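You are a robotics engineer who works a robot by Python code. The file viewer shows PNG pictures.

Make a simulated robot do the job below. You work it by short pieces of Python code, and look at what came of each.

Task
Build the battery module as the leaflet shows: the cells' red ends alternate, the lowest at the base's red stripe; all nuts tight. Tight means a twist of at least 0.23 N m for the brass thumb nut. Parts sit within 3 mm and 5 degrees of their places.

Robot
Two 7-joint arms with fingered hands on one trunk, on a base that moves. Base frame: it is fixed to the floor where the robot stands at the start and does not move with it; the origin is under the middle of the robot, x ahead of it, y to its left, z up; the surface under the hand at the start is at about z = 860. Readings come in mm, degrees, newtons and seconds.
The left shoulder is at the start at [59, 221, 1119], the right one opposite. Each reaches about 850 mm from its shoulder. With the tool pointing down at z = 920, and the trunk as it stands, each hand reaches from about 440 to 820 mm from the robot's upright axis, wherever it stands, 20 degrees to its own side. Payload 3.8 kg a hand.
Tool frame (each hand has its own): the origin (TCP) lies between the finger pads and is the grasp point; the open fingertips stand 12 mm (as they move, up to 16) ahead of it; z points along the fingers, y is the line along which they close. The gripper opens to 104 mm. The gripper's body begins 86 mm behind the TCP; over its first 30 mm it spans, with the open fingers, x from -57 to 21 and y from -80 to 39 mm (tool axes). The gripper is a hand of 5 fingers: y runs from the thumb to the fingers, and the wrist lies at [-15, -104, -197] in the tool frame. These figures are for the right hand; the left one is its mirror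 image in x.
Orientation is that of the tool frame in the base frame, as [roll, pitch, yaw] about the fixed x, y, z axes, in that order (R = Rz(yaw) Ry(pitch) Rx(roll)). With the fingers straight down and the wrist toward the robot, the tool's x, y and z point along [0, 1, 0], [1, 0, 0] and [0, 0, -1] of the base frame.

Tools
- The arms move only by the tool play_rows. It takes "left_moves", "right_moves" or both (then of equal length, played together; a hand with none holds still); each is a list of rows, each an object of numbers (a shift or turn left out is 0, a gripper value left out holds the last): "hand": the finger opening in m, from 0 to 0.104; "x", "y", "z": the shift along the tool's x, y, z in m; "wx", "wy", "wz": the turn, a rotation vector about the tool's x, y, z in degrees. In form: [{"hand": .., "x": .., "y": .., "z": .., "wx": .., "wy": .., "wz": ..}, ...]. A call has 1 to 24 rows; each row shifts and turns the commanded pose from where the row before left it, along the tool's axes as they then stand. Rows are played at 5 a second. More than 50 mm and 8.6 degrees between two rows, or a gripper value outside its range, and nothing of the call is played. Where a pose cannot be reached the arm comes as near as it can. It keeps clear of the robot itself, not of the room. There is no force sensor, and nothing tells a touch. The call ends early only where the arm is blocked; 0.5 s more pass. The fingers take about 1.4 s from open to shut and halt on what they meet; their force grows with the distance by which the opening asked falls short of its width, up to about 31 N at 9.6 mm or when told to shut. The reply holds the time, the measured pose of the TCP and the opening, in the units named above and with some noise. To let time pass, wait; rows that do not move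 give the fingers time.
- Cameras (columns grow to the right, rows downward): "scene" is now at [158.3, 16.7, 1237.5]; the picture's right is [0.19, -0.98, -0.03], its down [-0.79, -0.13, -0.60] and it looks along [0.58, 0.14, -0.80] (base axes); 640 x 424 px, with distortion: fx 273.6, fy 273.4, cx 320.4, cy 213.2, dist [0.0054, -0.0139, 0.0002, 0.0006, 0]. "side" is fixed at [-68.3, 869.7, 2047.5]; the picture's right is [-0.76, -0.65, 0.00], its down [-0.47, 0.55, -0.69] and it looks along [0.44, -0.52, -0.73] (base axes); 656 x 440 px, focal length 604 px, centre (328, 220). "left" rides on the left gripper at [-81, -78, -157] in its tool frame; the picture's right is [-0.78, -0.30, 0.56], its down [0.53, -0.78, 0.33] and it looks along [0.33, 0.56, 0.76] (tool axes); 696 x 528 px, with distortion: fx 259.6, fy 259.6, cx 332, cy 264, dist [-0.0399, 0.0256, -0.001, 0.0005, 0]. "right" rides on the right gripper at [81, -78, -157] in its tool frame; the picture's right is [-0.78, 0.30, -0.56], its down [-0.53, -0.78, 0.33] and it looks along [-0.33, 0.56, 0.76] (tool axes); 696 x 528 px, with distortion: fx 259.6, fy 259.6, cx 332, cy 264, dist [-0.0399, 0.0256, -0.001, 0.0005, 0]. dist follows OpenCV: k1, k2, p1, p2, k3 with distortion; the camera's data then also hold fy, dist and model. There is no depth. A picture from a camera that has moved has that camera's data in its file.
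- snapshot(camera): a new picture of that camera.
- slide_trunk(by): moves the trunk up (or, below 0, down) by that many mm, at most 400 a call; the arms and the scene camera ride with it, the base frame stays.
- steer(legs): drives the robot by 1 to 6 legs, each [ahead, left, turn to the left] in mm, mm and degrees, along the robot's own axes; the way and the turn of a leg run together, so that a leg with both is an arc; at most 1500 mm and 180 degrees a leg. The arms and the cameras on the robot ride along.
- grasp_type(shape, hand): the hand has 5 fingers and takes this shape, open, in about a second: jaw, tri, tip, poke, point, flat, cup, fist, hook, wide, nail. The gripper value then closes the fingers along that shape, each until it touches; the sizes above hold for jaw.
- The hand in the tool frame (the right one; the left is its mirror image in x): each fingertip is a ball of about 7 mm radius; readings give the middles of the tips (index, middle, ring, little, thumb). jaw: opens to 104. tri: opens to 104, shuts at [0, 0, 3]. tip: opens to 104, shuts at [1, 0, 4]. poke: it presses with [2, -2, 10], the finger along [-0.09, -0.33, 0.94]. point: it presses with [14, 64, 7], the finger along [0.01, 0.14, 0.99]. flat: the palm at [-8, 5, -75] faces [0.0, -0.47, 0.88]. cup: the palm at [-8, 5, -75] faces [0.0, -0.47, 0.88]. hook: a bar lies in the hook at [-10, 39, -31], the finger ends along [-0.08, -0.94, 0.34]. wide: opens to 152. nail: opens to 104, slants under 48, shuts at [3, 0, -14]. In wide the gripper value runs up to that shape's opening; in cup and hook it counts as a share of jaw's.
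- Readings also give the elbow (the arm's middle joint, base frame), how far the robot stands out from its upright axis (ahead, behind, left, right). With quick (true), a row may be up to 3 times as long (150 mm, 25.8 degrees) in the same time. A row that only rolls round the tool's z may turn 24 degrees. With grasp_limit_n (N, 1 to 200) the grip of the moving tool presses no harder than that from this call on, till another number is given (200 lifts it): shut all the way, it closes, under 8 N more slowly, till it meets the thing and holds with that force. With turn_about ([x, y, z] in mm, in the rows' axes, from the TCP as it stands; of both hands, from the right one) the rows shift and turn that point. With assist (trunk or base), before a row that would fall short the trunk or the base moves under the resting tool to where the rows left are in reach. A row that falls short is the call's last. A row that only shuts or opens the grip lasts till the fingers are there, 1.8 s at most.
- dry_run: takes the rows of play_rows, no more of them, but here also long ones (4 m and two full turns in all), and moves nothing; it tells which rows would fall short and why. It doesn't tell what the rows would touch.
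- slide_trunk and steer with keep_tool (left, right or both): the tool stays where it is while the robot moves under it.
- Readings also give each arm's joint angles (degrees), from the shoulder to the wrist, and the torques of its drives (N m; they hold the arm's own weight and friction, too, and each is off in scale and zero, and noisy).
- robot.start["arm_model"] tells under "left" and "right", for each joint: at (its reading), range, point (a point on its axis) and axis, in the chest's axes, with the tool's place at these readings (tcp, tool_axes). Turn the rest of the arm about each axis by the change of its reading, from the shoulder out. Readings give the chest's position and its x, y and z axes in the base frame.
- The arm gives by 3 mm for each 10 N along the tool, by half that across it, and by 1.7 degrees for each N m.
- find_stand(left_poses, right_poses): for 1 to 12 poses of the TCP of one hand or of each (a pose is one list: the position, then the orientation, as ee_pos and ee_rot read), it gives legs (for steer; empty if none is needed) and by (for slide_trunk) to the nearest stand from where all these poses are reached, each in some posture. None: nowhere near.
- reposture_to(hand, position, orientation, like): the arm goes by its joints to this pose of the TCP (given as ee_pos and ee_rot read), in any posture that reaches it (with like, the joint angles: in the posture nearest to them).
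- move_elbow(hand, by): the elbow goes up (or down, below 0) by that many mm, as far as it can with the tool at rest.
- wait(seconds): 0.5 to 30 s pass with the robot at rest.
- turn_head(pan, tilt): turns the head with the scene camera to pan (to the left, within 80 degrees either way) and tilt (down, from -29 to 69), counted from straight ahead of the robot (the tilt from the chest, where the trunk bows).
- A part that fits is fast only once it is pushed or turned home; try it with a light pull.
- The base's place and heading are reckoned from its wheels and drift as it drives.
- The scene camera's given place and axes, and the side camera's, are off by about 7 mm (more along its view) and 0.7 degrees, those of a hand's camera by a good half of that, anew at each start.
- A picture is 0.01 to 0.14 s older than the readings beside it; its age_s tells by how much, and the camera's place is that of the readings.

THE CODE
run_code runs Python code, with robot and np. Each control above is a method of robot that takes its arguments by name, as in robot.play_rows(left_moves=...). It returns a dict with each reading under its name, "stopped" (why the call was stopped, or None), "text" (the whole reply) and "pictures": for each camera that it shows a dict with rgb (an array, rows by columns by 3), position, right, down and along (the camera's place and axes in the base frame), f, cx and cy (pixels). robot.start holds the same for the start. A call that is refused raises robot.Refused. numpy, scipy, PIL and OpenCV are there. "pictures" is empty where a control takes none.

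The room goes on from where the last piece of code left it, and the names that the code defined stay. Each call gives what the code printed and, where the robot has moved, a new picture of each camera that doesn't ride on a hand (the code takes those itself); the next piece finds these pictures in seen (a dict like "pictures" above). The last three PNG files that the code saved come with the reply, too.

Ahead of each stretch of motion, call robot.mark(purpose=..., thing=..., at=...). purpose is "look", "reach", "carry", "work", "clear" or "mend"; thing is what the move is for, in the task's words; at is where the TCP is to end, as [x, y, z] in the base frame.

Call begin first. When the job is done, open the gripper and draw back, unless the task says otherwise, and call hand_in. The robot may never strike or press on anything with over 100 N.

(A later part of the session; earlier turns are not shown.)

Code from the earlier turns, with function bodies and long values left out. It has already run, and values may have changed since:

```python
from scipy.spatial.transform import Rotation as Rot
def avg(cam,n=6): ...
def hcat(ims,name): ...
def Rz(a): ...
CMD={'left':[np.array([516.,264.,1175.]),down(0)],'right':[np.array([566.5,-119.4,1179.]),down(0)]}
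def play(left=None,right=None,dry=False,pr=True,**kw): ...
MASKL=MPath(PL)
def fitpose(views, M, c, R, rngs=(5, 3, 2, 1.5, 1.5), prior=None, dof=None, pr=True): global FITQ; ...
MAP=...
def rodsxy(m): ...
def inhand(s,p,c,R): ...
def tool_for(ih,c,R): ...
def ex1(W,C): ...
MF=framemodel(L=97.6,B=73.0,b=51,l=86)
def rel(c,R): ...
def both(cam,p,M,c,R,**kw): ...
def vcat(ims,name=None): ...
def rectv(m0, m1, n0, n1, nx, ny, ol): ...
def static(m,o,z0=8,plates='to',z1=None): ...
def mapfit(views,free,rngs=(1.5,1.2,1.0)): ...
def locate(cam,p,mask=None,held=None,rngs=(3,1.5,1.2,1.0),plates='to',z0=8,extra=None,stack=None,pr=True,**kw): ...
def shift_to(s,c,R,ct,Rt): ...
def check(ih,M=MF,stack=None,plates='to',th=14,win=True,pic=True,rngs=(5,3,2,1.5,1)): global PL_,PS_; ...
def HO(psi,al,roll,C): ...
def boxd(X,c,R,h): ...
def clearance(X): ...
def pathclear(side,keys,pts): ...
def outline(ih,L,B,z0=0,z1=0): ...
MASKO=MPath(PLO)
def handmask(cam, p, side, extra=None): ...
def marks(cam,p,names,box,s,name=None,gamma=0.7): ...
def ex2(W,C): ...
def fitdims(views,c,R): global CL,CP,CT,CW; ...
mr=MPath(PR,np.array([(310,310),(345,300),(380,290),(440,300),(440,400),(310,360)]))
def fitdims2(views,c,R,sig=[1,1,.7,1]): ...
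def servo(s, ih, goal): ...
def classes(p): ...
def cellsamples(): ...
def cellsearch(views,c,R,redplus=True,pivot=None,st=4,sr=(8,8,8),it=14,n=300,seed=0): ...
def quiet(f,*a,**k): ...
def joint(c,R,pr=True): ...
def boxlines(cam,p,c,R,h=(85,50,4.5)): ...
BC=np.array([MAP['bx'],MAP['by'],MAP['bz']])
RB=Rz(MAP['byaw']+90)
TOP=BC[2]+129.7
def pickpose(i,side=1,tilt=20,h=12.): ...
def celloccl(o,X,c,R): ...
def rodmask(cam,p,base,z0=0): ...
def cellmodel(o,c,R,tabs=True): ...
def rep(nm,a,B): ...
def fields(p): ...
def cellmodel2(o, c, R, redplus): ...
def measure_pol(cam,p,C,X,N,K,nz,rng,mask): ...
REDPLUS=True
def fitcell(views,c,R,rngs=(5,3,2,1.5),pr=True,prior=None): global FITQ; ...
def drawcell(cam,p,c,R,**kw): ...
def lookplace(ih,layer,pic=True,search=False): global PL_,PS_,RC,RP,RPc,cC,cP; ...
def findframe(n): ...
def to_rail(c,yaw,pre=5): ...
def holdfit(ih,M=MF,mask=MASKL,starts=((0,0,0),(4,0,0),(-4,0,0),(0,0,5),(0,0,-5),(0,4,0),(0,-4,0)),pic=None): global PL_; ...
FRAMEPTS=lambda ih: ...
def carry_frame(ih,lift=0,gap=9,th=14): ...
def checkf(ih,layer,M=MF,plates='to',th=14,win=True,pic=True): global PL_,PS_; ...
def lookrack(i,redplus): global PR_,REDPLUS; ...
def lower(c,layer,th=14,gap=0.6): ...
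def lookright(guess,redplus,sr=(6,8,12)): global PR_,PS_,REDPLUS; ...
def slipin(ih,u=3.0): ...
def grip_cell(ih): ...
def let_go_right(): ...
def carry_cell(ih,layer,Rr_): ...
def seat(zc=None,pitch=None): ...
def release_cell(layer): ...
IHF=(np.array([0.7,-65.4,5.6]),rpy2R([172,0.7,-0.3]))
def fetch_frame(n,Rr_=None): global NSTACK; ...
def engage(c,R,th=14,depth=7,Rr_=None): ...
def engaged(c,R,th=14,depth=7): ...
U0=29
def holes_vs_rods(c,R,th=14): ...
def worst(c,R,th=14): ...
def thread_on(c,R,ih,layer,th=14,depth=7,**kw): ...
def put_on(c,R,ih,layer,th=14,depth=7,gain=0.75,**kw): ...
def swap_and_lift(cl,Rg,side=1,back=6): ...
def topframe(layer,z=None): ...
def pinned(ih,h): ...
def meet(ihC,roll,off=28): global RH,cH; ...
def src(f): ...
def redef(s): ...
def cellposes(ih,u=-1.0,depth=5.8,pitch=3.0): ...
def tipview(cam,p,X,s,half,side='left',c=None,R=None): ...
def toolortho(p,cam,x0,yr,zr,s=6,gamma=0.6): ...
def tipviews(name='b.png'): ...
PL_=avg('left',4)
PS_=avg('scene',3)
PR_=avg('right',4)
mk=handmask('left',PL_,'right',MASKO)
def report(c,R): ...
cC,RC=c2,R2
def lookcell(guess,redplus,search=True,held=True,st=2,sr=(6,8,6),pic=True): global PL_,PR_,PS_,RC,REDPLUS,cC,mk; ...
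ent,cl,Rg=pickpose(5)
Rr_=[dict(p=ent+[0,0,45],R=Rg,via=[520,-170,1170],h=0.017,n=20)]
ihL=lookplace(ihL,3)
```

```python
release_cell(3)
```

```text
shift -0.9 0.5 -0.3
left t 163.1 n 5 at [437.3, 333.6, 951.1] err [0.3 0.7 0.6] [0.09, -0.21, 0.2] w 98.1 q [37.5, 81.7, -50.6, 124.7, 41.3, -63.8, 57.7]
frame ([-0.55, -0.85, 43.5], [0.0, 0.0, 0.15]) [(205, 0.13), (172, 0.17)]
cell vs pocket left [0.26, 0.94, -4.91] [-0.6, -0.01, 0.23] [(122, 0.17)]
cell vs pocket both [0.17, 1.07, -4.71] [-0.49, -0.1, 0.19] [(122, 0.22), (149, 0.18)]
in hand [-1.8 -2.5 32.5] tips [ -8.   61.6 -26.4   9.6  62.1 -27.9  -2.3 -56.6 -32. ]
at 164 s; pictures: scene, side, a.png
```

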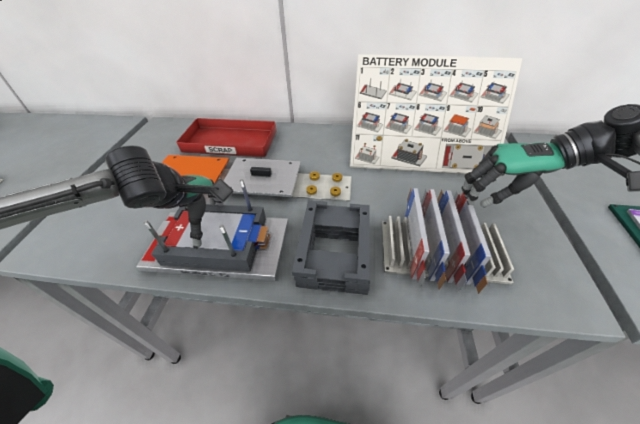

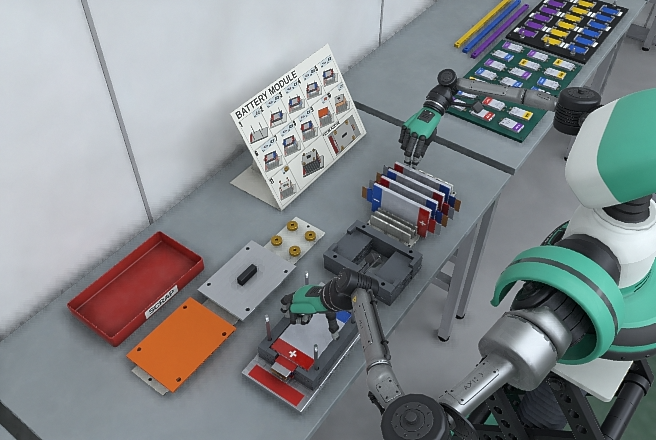

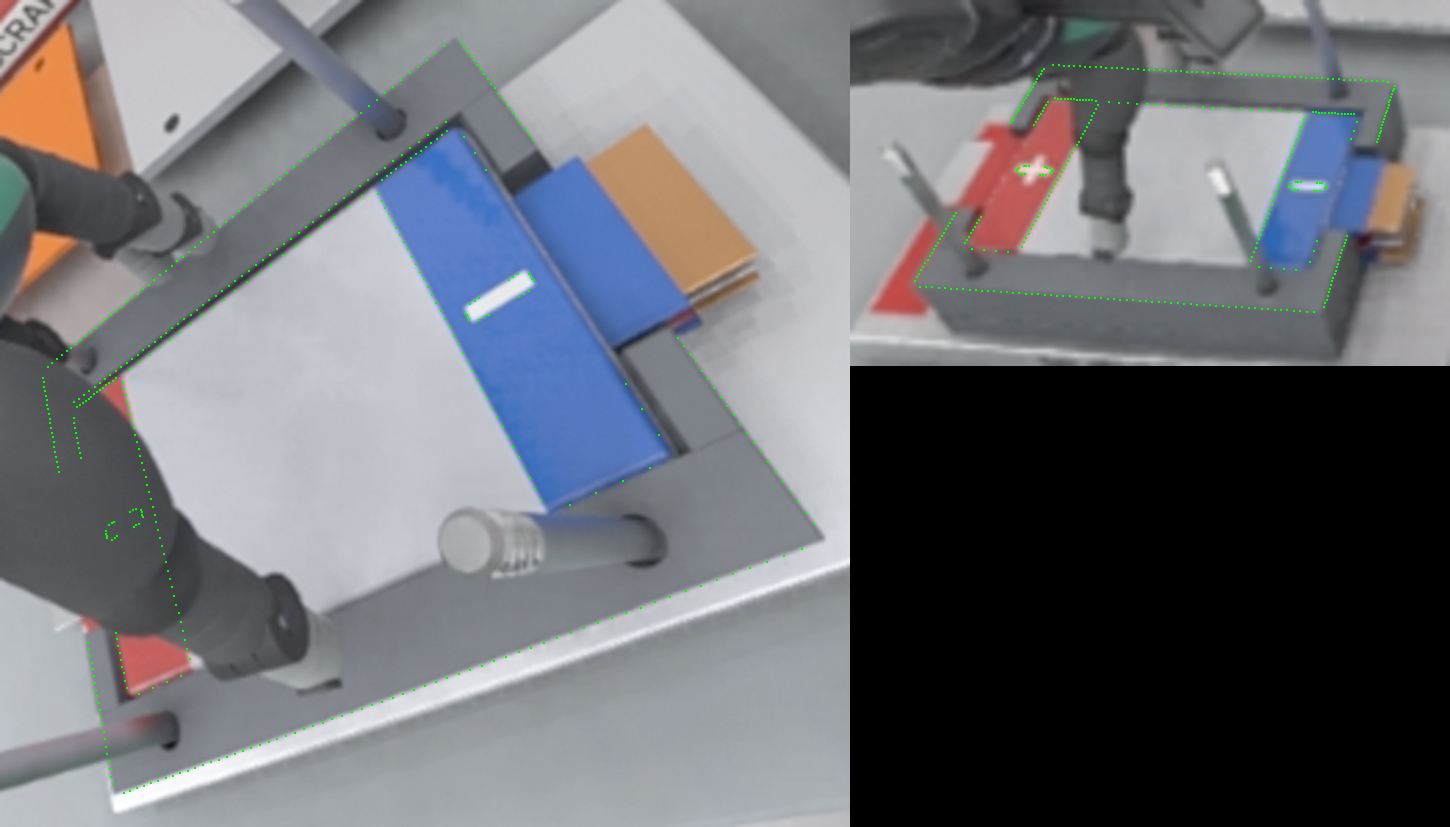

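```python
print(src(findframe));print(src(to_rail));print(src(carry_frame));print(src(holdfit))
THING='frame';NLAYER=3
cF,RF,ih=fetch_frame(4)
holes_vs_rods(cF,RF)
```

```text
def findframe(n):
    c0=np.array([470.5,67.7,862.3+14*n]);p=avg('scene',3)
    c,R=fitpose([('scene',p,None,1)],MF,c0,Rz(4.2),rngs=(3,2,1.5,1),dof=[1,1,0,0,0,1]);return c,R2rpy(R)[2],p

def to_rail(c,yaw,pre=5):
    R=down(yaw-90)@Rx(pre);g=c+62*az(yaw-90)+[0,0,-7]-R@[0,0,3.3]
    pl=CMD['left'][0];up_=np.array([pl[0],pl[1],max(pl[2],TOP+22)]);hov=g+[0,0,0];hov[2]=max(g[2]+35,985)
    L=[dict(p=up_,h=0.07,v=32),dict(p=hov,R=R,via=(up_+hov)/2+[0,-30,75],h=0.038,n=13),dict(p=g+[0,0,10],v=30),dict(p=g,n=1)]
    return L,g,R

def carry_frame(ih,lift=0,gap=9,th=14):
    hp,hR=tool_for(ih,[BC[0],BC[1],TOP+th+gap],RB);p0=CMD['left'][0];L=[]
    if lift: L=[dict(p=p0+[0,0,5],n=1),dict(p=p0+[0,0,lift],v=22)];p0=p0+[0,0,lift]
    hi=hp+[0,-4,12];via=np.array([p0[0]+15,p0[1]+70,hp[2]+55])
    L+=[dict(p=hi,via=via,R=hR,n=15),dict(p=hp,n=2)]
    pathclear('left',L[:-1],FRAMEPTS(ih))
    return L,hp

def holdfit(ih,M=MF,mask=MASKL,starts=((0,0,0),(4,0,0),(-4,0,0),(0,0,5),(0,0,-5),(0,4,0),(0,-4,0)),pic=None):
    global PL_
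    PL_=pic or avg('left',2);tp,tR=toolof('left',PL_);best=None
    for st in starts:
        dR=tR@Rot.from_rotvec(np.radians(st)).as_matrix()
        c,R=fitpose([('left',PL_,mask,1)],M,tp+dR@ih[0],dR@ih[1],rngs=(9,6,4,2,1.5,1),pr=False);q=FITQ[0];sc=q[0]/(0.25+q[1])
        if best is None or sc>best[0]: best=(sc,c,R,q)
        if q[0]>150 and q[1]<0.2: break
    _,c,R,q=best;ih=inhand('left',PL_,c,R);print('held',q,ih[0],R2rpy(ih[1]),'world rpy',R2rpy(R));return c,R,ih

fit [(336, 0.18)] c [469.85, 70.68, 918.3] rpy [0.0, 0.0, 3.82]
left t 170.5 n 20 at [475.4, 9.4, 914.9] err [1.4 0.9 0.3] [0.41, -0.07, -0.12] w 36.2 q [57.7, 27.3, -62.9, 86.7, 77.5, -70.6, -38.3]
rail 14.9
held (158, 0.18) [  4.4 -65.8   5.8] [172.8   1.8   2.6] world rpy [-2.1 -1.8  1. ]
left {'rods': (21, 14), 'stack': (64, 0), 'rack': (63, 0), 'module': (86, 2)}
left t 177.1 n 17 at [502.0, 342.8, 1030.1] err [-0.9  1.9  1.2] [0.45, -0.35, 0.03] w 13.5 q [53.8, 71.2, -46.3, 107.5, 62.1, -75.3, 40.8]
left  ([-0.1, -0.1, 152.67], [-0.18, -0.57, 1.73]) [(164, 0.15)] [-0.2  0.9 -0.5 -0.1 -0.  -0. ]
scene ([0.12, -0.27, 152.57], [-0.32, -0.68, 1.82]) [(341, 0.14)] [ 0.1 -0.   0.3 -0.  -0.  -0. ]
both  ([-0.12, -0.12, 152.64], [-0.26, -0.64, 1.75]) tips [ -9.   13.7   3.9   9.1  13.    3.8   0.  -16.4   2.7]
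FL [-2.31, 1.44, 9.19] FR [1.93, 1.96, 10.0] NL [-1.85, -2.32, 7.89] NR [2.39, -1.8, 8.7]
at 177 s; pictures: scene, side, a.png
```

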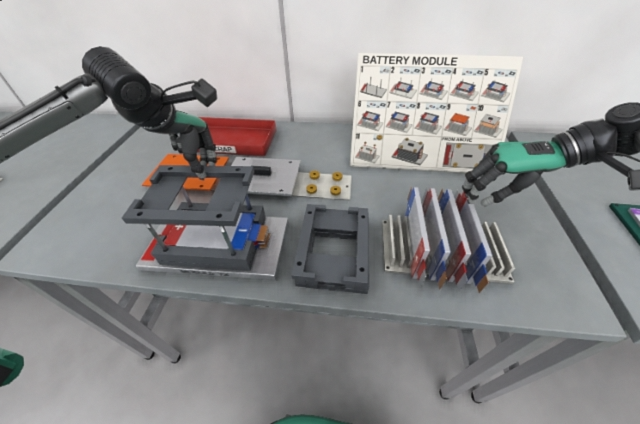

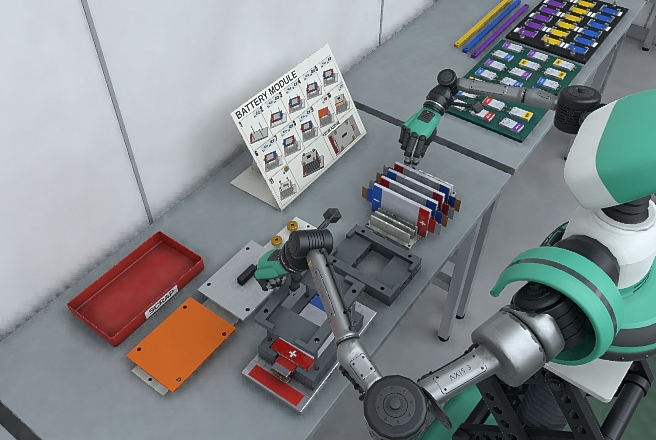

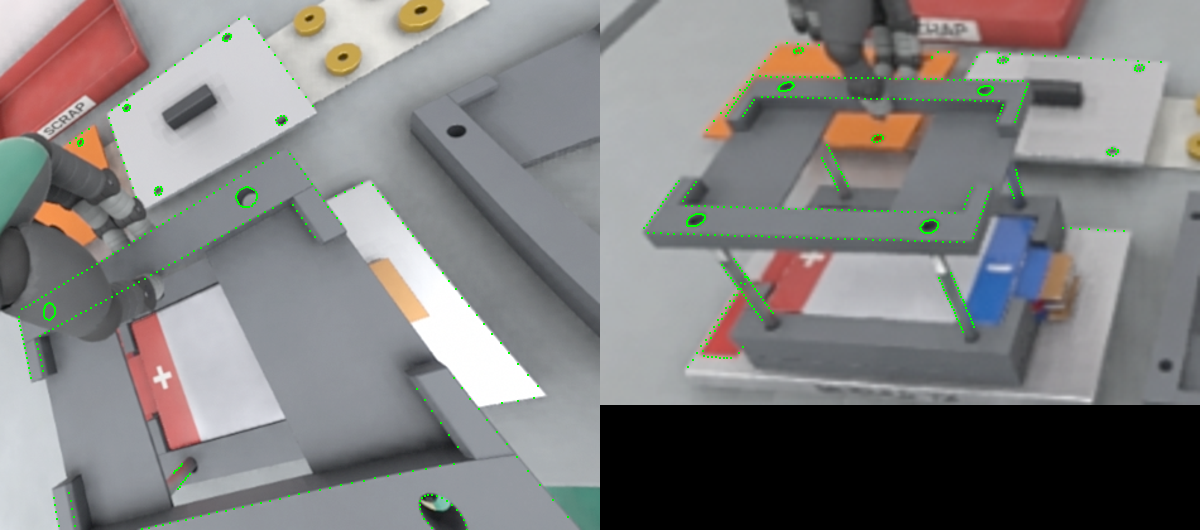

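```python
def square(c,R,ih,layer,th=14,h=3.5,gain=1.0,**kw):
    p1,R1=shift_to('left',c,R,np.array([BC[0],BC[1],TOP+th+h]),RB);p0,Ra=CMD['left']
    p=p0+gain*(p1-p0);p[2]=p1[2];Rr=Ra@Rot.from_rotvec(gain*Rot.from_matrix(Ra.T@R1).as_rotvec()).as_matrix()
    robot.mark(purpose='carry',thing=THING,at=p.round().tolist())
    play([dict(p=p,R=Rr,n=2)])
    c,R,ih=checkf(ih,layer,th=th,**kw);holes_vs_rods(c,R,th);return c,R,ih
cF,RF,ih=square(cF,RF,ih,3)
```

```text
left t 178.0 n 2 at [503.2, 339.9, 1023.8] err [0.1 0.9 1.1] [0.0, -0.41, 0.17] w 13.5 q [53.6, 70.5, -46.6, 106.7, 62.5, -74.9, 39.2]
left  ([0.41, -1.43, 147.58], [-0.29, -0.12, 0.28]) [(154, 0.15)] [ 0.7  0.  -0.8 -0.   0.1 -0. ]
scene ([0.71, -1.68, 147.73], [-0.29, -0.01, 0.37]) [(337, 0.15)] [ 0.1 -0.   0.2 -0.  -0.  -0. ]
both  ([0.51, -1.49, 147.71], [-0.32, 0.02, 0.29]) tips [ -9.   13.7   3.9   9.1  13.    3.8   0.  -16.4   2.7]
FL [0.13, -1.3, 3.56] FR [0.82, -1.22, 4.34] NL [0.19, -1.91, 3.67] NR [0.89, -1.84, 4.45]
at 178 s; pictures: scene, side, a.png
```

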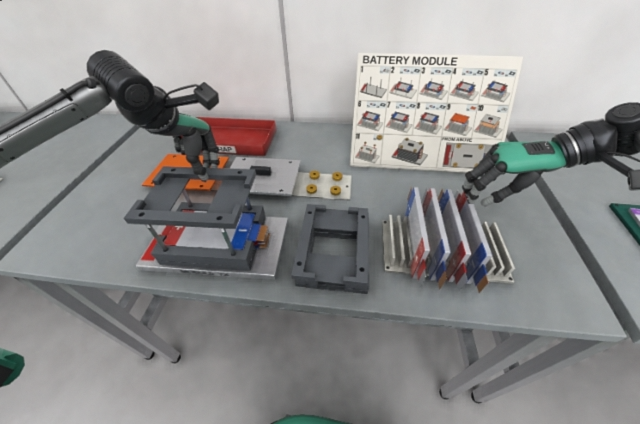

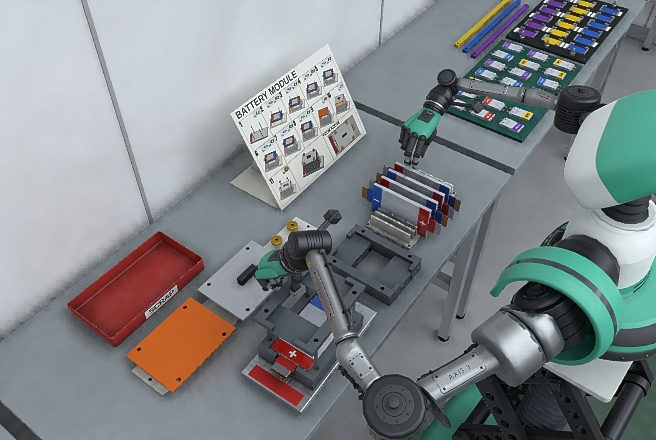

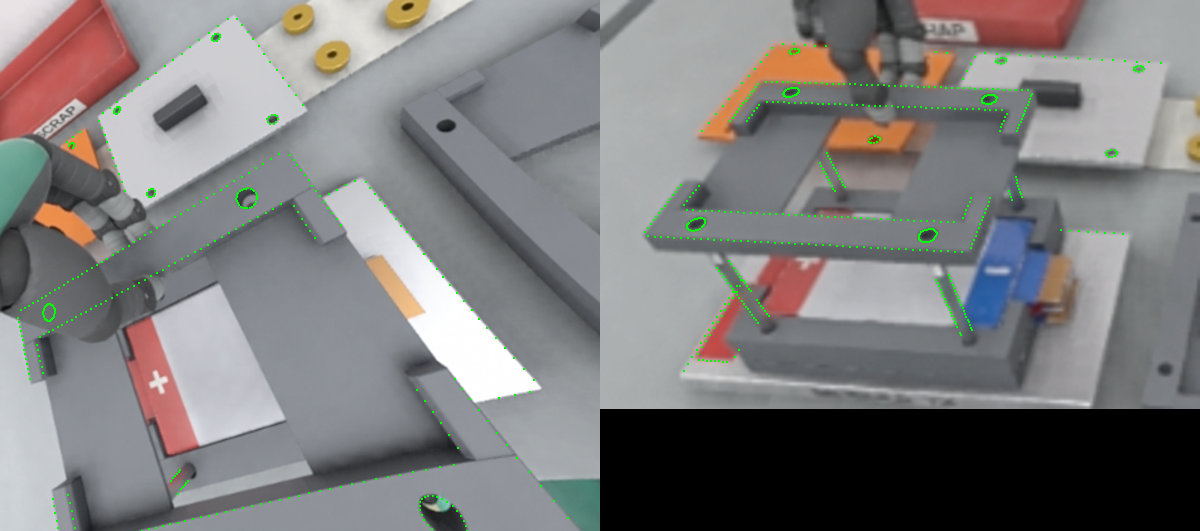

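```python
cF,RF,ih=put_on(cF,RF,ih,3,gain=0.9)
holes_vs_rods(cF,RF)
d5=lookrack(5,False)
```

```text
left t 179.3 n 5 at [502.2, 341.2, 1014.9] err [-0.5  1.2  3.2] [0.27, -0.03, 0.12] w 13.9 q [52.8, 70.4, -47.1, 106.4, 61.7, -74.1, 38.7]
left  ([3.04, -1.2, 141.0], [3.03, 5.97, -1.31]) [(95, 0.31)] [-0.9  1.3 -0.  -0.  -0.   0.1]
scene ([14.59, 7.03, 133.06], [3.7, 5.71, -2.74]) [(281, 0.21)] [ 0.1  0.   0.1 -0.  -0.   0. ]
both  ([3.77, -1.0, 142.31], [2.57, 7.35, -1.34]) tips [-10.3  14.7   5.5   8.8  13.9   3.5  -0.6 -16.1   3. ]
engaged False
FL [3.52, -1.56, -4.96] FR [-0.25, -1.68, -12.84] NL [4.23, 0.98, 10.33] NR [0.46, 0.85, 2.44] 
cell 5 top off [-0.  -2.6 -0.7] [(141, 0.29)]
at 179 s; pictures: scene, side, a.png
```

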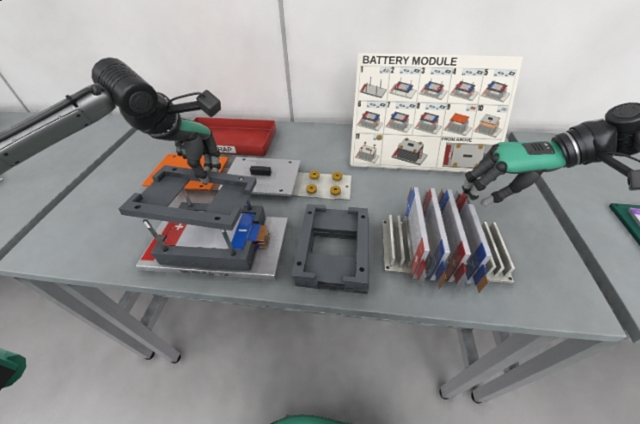

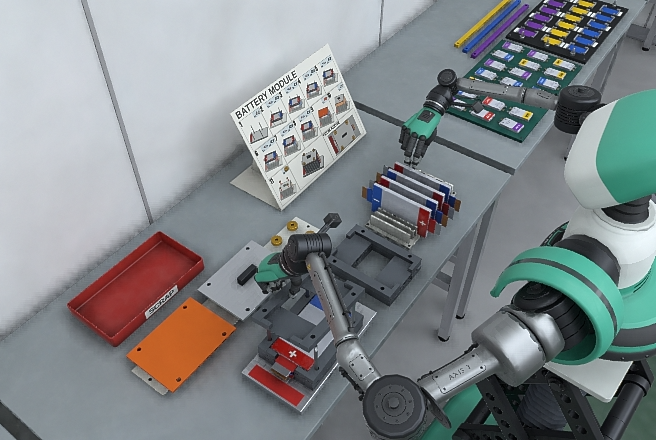

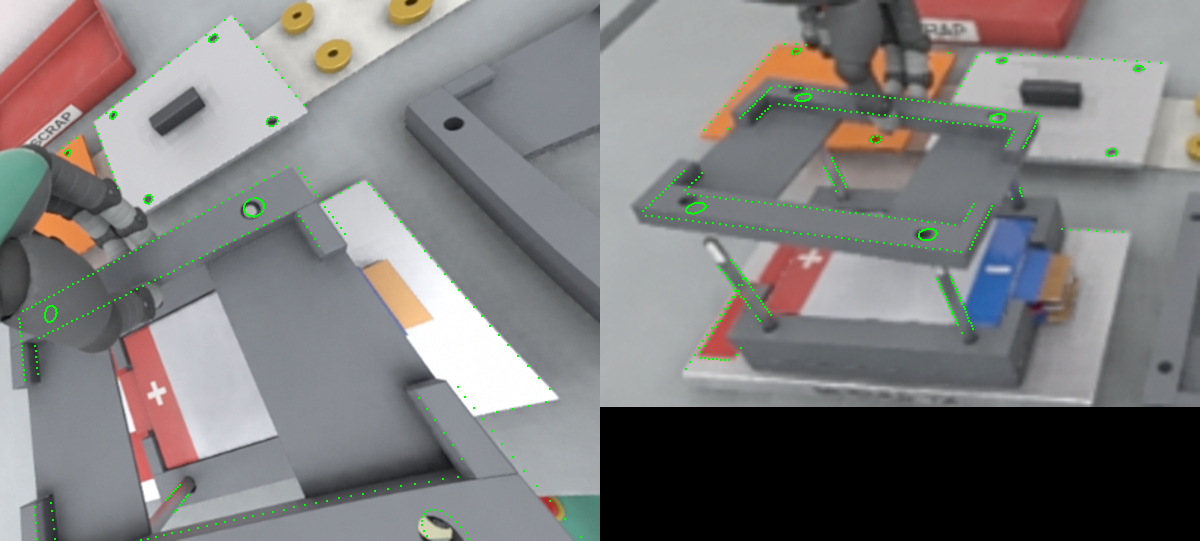

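```python
PL_=avg('left',4);PS_=avg('scene',4);ms=handmask('scene',PS_,'left')
best=[]
for a in (3,6,9):
  for b in (4,8,12):
    R0_=Rot.from_rotvec(np.radians([a,b,0])).as_matrix()@RB;g=BC+[0,0,129.7+14-5]-RB@[0,62,0]
    c0=g+R0_@[0,62,0]
    c,R=fitpose([('left',PL_,MASKL,1),('scene',PS_,ms,1)],MF,c0,R0_,rngs=(8,6,4,3,2,1.5,1),pr=False);best.append((sum(q[0]/(0.25+q[1]) for q in FITQ),c,R,FITQ))
best.sort(key=lambda x:-x[0])
for b in best[:3]: print(round(b[0]),rel(b[1],b[2]),b[3])
_,c,R,_=best[0]
for cam,p,m in(('left',PL_,MASKL),('scene',PS_,ms)): locate(cam,p,m,(c,R),stack=43.5,z0=52,pr=True)
c,R=fitpose([('left',PL_,MASKL,1),('scene',PS_,ms,1)],MF,c,R,rngs=(2,1.5,1),pr=False);print(rel(c,R),FITQ);holes_vs_rods(c,R)
hcat([both('left',PL_,MF,c,R,size=800),both('scene',PS_,MF,c,R,size=700)],'a.png')
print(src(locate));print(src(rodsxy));print(MAP)
```

```text
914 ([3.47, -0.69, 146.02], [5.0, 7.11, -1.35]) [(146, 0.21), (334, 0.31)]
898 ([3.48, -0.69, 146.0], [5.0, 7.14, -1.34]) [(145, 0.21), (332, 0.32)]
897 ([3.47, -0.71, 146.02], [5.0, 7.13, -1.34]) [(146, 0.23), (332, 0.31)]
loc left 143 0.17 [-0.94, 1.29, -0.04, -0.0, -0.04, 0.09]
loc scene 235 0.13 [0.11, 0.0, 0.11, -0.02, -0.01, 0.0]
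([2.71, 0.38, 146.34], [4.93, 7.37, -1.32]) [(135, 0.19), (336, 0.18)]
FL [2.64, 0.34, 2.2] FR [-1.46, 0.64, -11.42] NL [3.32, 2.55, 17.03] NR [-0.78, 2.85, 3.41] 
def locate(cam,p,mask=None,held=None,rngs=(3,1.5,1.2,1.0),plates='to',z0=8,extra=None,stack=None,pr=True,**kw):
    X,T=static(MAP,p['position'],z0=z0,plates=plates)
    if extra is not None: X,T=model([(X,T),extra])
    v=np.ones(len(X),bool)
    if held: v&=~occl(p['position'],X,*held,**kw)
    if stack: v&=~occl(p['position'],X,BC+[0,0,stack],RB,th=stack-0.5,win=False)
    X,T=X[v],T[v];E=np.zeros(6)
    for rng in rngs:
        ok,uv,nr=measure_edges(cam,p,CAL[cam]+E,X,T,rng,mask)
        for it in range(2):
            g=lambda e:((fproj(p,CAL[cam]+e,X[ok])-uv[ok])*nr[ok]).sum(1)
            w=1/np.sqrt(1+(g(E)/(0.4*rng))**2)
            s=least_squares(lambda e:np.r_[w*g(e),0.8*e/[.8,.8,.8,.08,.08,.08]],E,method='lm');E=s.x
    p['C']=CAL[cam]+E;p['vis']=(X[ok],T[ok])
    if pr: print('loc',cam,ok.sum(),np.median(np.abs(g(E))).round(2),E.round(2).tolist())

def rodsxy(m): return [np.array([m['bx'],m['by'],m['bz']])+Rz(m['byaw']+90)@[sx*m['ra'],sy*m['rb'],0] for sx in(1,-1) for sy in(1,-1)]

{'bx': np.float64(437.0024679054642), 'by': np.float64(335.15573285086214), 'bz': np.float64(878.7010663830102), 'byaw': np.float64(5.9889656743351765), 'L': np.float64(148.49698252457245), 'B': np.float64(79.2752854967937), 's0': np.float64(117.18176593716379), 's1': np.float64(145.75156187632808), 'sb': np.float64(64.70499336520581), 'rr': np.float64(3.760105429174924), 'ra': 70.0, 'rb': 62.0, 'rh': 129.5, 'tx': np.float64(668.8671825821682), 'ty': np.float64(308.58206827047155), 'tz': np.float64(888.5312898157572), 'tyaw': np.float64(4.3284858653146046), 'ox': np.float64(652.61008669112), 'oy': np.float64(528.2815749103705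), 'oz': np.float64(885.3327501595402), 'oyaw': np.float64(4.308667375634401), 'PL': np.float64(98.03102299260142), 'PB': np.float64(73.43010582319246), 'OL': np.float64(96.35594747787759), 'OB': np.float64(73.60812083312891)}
at 179 s; pictures: a.png
```

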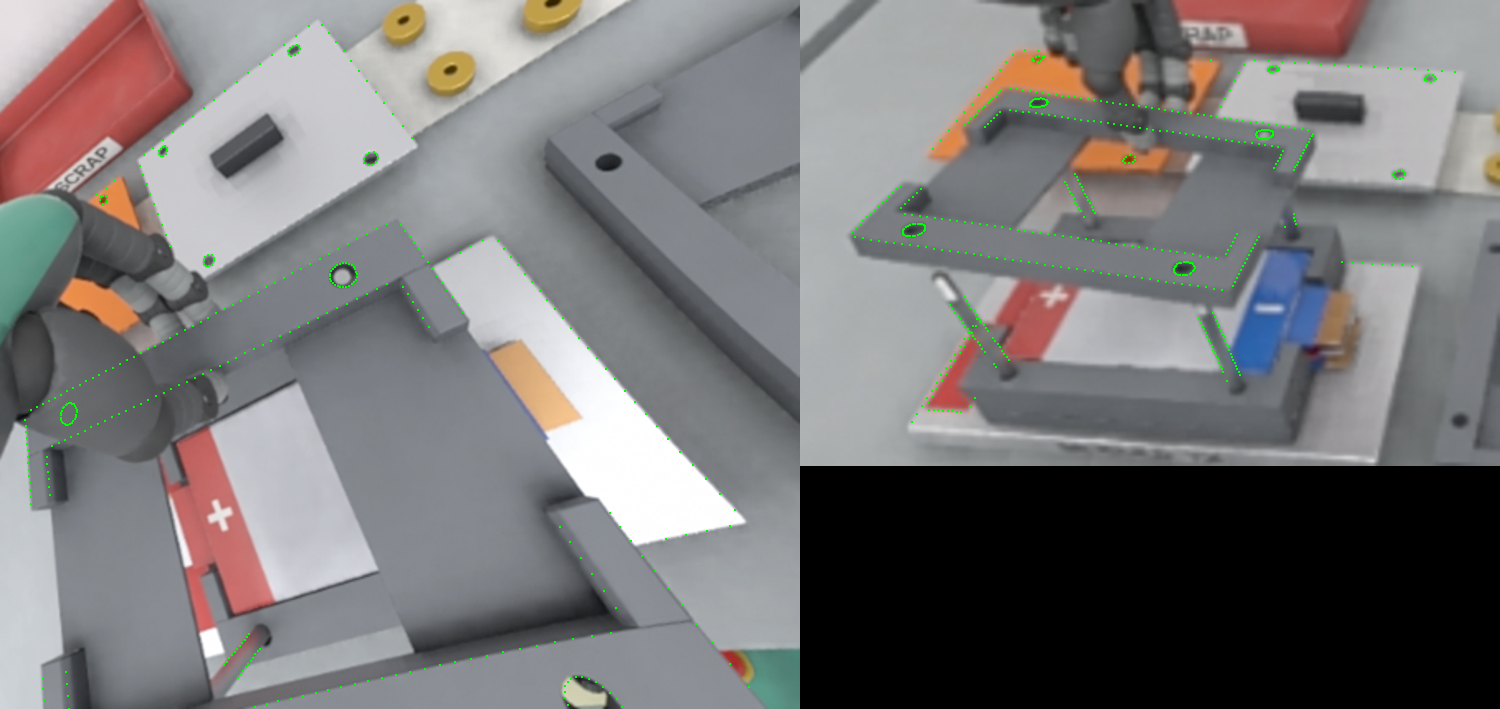

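```python
p,R=CMD['left']
robot.mark(purpose='mend',thing='frame',at=(p+[0,0,10]).round().tolist())
play([dict(p=p+[0,0,10],n=3)])
ihprev=ih
cF,RF,ih=checkf(inhand('left',PL_,*(lambda a:(a[0],a[1]))((c,R if False else Rot.from_rotvec(np.radians([2,3,-0.5])).as_matrix()@RB))) if False else IHF,3);holes_vs_rods(cF,RF,14.5)
```

```text
left t 180.2 n 3 at [501.6, 341.1, 1021.1] err [-1.1  1.1 -0.6] [0.17, -0.04, 0.02] w 13.7 q [53.3, 70.4, -46.6, 106.5, 62.3, -75.0, 38.5]
left  ([1.44, 2.18, 148.3], [0.44, 2.92, -1.89]) [(153, 0.15)] [ 0.7  0.3 -0.9  0.   0.   0. ]
scene ([1.27, 1.27, 148.47], [0.44, 2.98, -1.74]) [(338, 0.16)] [ 0.1  0.   0.1 -0.  -0.  -0. ]
both  ([1.41, 2.01, 148.25], [0.44, 2.9, -1.83]) tips [ -8.7  13.9   6.1   8.8  13.9   3.5  -0.6 -16.1   3. ]
FL [3.02, 0.37, 1.83] FR [-1.47, -0.02, 0.13] NL [2.83, 4.28, 8.0] NR [-1.67, 3.89, 6.3]
at 180 s; pictures: scene, side, a.png
```

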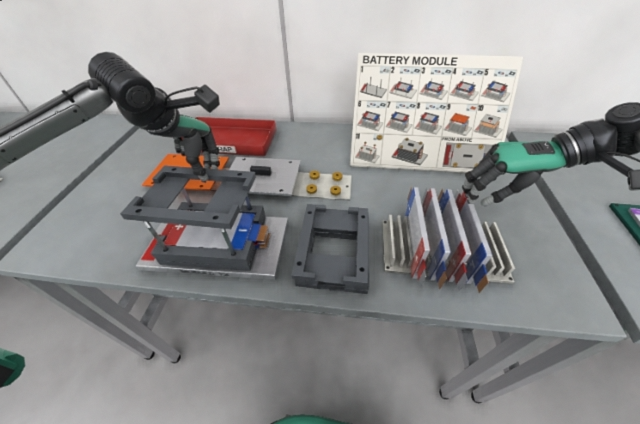

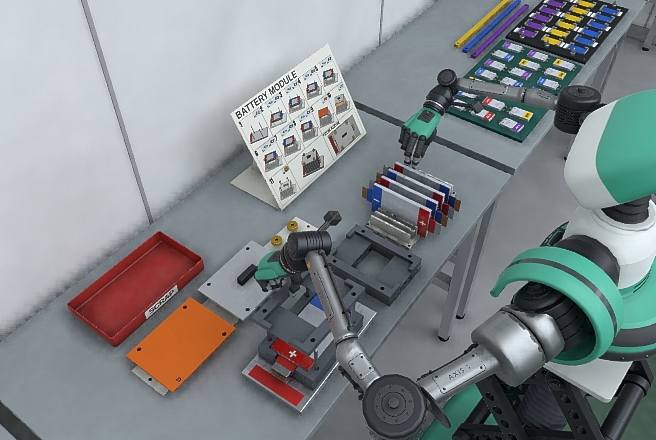

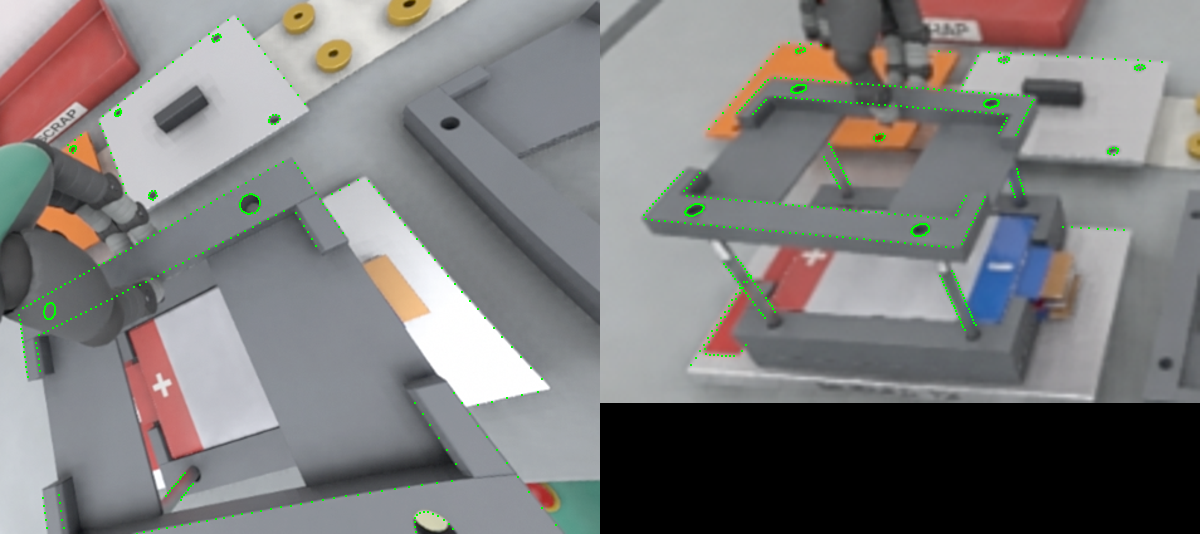

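```python
TOP=1009.9
def square(c,R,ih,layer,th=14.5,h=3.5,gain=1.0,lift=0,purpose='carry',**kw):
    p1,R1=shift_to('left',c,R,np.array([BC[0],BC[1],TOP+th+h]),RB);p0,Ra=CMD['left']
    p=p0+gain*(p1-p0);p[2]=p1[2];Rr=Ra@Rot.from_rotvec(gain*Rot.from_matrix(Ra.T@R1).as_rotvec()).as_matrix()
    robot.mark(purpose=purpose,thing=THING,at=p.round().tolist())
    play(([dict(p=p0+[0,0,lift],n=1)] if lift else [])+[dict(p=p,R=Rr,n=2)])
    c,R,ih=checkf(ih,layer,th=th,**kw);hv(c,R,th);return c,R,ih
def hv(c,R,th=14.5):
    o=[]
    for nm,sx,sy in(('FL',1,-1),('FR',-1,-1),('NL',1,1),('NR',-1,1)):
        h=c+R@[sx*70,sy*62,-th];q=BC+RB@[sx*70,sy*62,TOP-BC[2]];print(nm,(h-q).round(2).tolist(),end=' ');o.append(h-q)
    print();return np.array(o)
cF,RF,ih=square(cF,RF,ih,3,h=4.0,gain=0.75,lift=5,purpose='mend')
```

```text
left t 181.2 n 3 at [501.5, 341.7, 1027.6] err [-0.2  1.7  1.2] [0.22, -0.32, 0.1] w 13.7 q [52.2, 72.3, -46.0, 109.0, 61.2, -72.9, 41.6]
left  ([0.18, 0.96, 150.62], [-0.81, 0.05, -1.12]) [(149, 0.17)] [-0.3  0.3  0.2  0.  -0.   0. ]
scene ([0.48, 1.29, 149.9], [-0.89, 0.07, -1.02]) [(336, 0.15)] [ 0.1  0.   0.1 -0.  -0.  -0. ]
both  ([0.11, 0.97, 150.41], [-0.92, 0.07, -1.06]) tips [ -8.7  13.9   6.1   8.6  14.1   4.2  -0.6 -16.1   3. ]
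FL [1.49, -0.29, 3.45] FR [-1.09, -0.52, 5.66] NL [1.27, 2.0, 3.78] NR [-1.31, 1.77, 5.99]
at 181 s; pictures: scene, side, a.png
```

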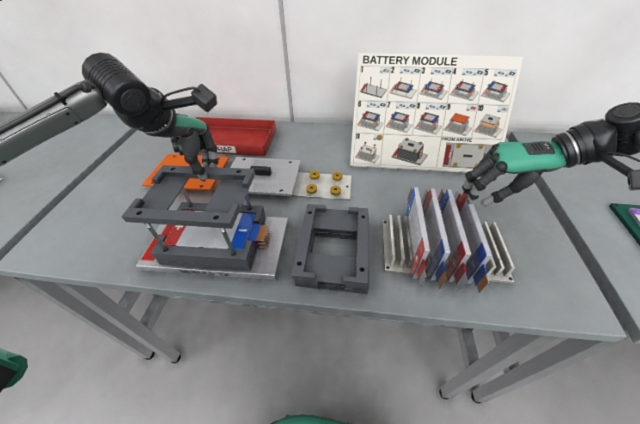

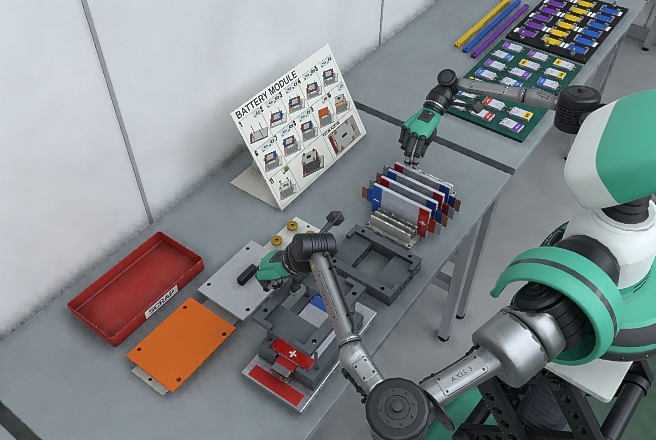

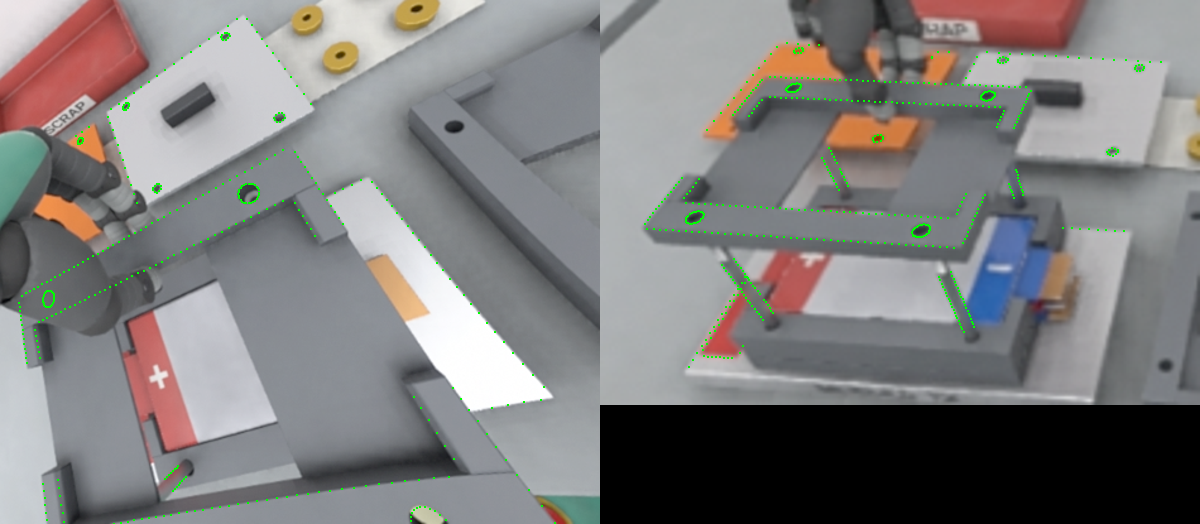

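```python
cF,RF,ih=square(cF,RF,ih,3,h=2.5,gain=0.9)
```

```text
left t 182.1 n 2 at [500.2, 340.4, 1024.9] err [-1.3  0.1  0.6] [0.03, -0.36, -0.06] w 13.1 q [52.2, 72.1, -46.3, 109.4, 59.8, -73.6, 42.8]
left  ([-0.8, -1.09, 147.04], [0.35, -1.28, 0.41]) [(154, 0.16)] [-0.7  0.7  0.2 -0.  -0.   0. ]
scene ([-0.9, -1.15, 147.25], [0.14, -1.18, 0.51]) [(338, 0.15)] [ 0.1  0.   0.1 -0.  -0.  -0. ]
both  ([-0.78, -1.02, 147.05], [0.25, -1.22, 0.43]) tips [ -9.2  14.1   4.5   8.6  14.1   4.2   0.1 -17.    3. ]
FL [-1.07, -0.55, 2.84] FR [-0.01, -0.43, 2.54] NL [-0.94, -1.47, 0.16] NR [0.12, -1.36, -0.13]
at 182 s; pictures: scene, side, a.png
```

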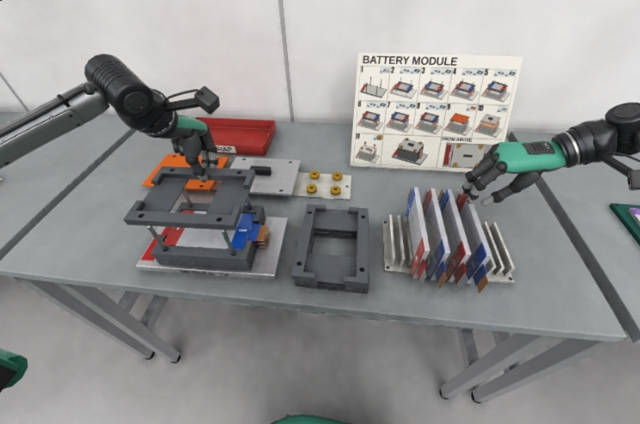

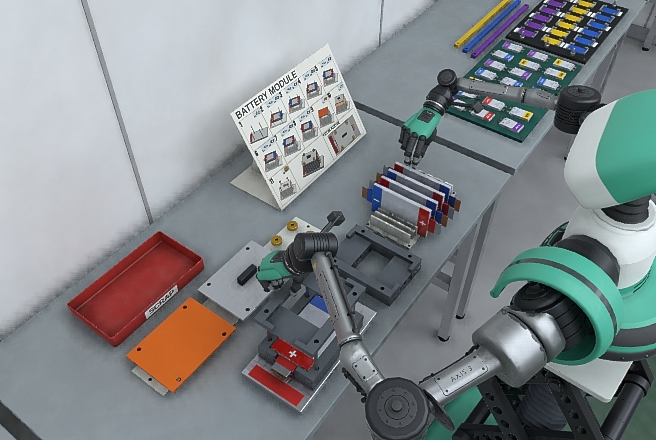

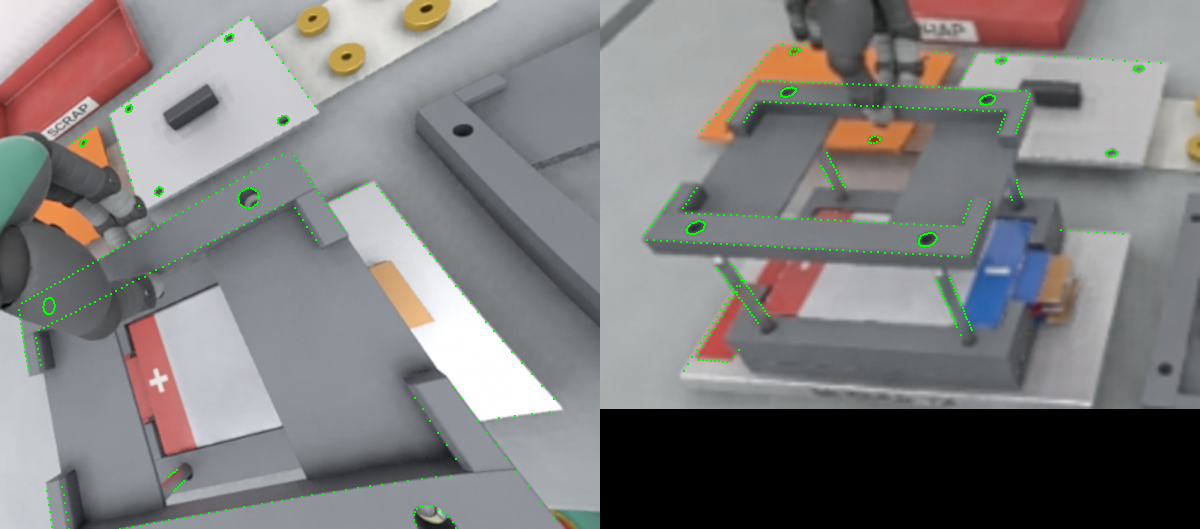

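```python
p,R=CMD['left'];p1,R1=shift_to('left',cF,RF,cF+[0.5,0.7,0],Rz(-0.3)@RF)
robot.mark(purpose='carry',thing='frame',at=p1.round().tolist())
play([dict(p=p1,R=R1,n=1),dict(p=p1-[0,0,1],n=1)])
cF,RF,ih=checkf(ih,3,th=14.5);H=hv(cF,RF)
```

```text
left t 182.7 n 2 at [502.5, 341.9, 1023.8] err [0.4 1.3 0.5] [0.03, -0.36, 0.24] w 13.1 q [52.2, 72.0, -46.3, 109.1, 59.7, -73.4, 42.7]
left  ([0.0, -0.37, 145.8], [-0.02, -1.6, 0.32]) [(156, 0.16)] [ 0.  -0.2 -0.   0.   0.  -0. ]
scene ([-0.19, -0.93, 145.91], [-0.2, -1.48, 0.44]) [(338, 0.13)] [ 0.1  0.   0.1 -0.  -0.  -0. ]
both  ([-0.03, -0.41, 145.7], [-0.11, -1.56, 0.37]) tips [ -9.2  14.1   4.5   8.6  14.1   4.2   0.1 -17.    3. ]
FL [-0.15, -0.08, 1.33] FR [0.75, 0.02, 2.0] NL [-0.02, -0.89, -2.0] NR [0.88, -0.79, -1.32]
at 183 s; pictures: scene, side, a.png
```

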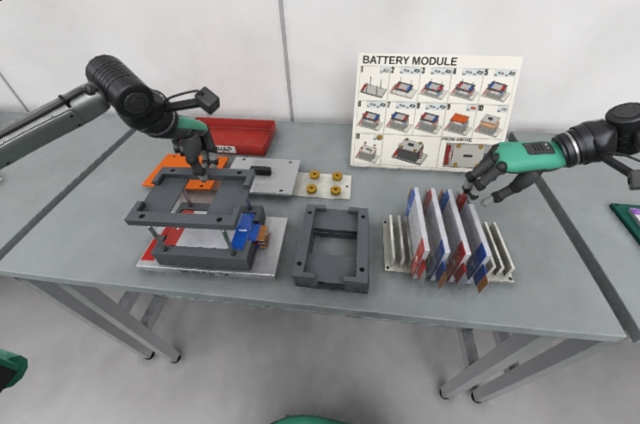

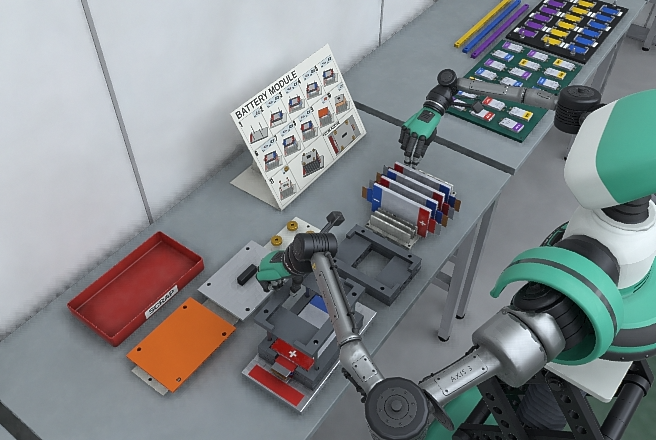

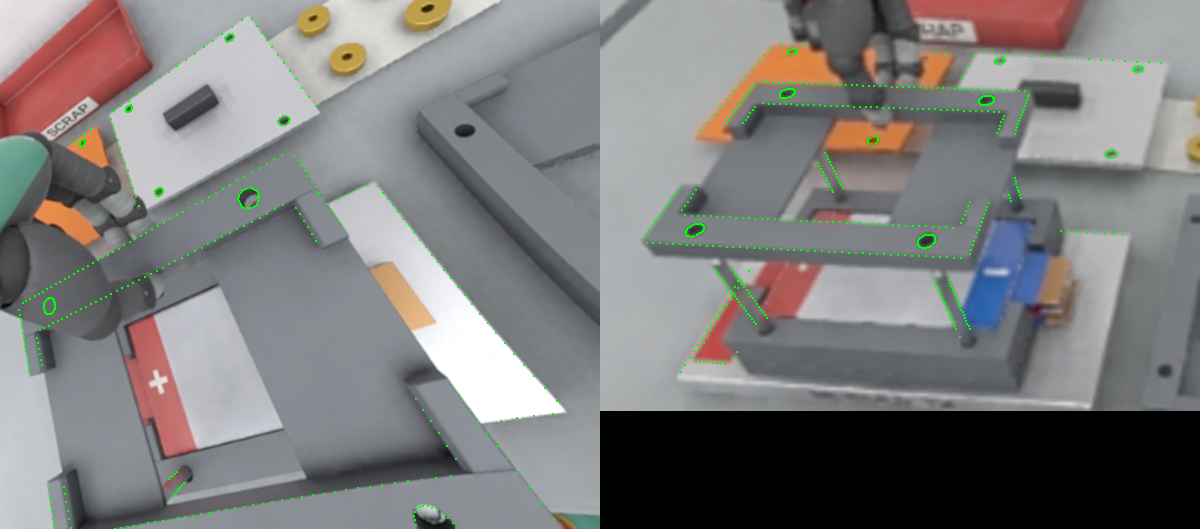

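```python
def sink(c,R,ih,layer,dz=8,th=14.5,shift=(0,0),level=0.6,**kw):
    p0,R0_=CMD['left'];rv=np.array(rel(c,R)[1]);dR=Rot.from_rotvec(np.radians([-rv[0]*level,-rv[1]*level,0])).as_matrix()
    p=p0+[shift[0],shift[1],0]
    robot.mark(purpose='carry',thing=THING,at=(p-[0,0,dz]).round().tolist())
    play([dict(p=p-[0,0,dz/2],n=2),dict(p=p-[0,0,dz],R=dR@R0_,n=2)])
    c,R,ih=checkf(ih,layer,th=th,**kw);H=hv(c,R,th);print('ENGAGED' if H[:,2].max()<-2.5 else 'NOT ENGAGED');return c,R,ih,H[:,2].max()<-2.5
cF,RF,ih,ok=sink(cF,RF,ih,3,shift=(-0.2,0.1))
```

```text
left t 183.8 n 4 at [502.0, 341.4, 1016.8] err [0.1 0.7 1.5] [-0.01, -0.18, 0.33] w 13.0 q [51.9, 71.1, -46.8, 108.1, 59.6, -73.7, 42.3]
left  ([0.38, -0.48, 138.85], [0.14, -0.69, 0.39]) [(150, 0.21)] [ 0.3  0.3 -0.3  0.1  0.   0. ]
scene ([0.1, -0.8, 138.67], [-0.01, -0.72, 0.41]) [(339, 0.14)] [ 0.2  0.   0.1 -0.  -0.  -0. ]
both  ([0.26, -0.61, 138.63], [0.06, -0.82, 0.45]) tips [ -9.2  14.1   4.5   8.6  14.1   4.2   0.1 -17.    3. ]
FL [-0.13, -0.17, -6.21] FR [0.96, -0.05, -6.14] NL [-0.02, -1.14, -8.0] NR [1.07, -1.02, -7.92] 
ENGAGED
at 184 s; pictures: scene, side, a.png
```

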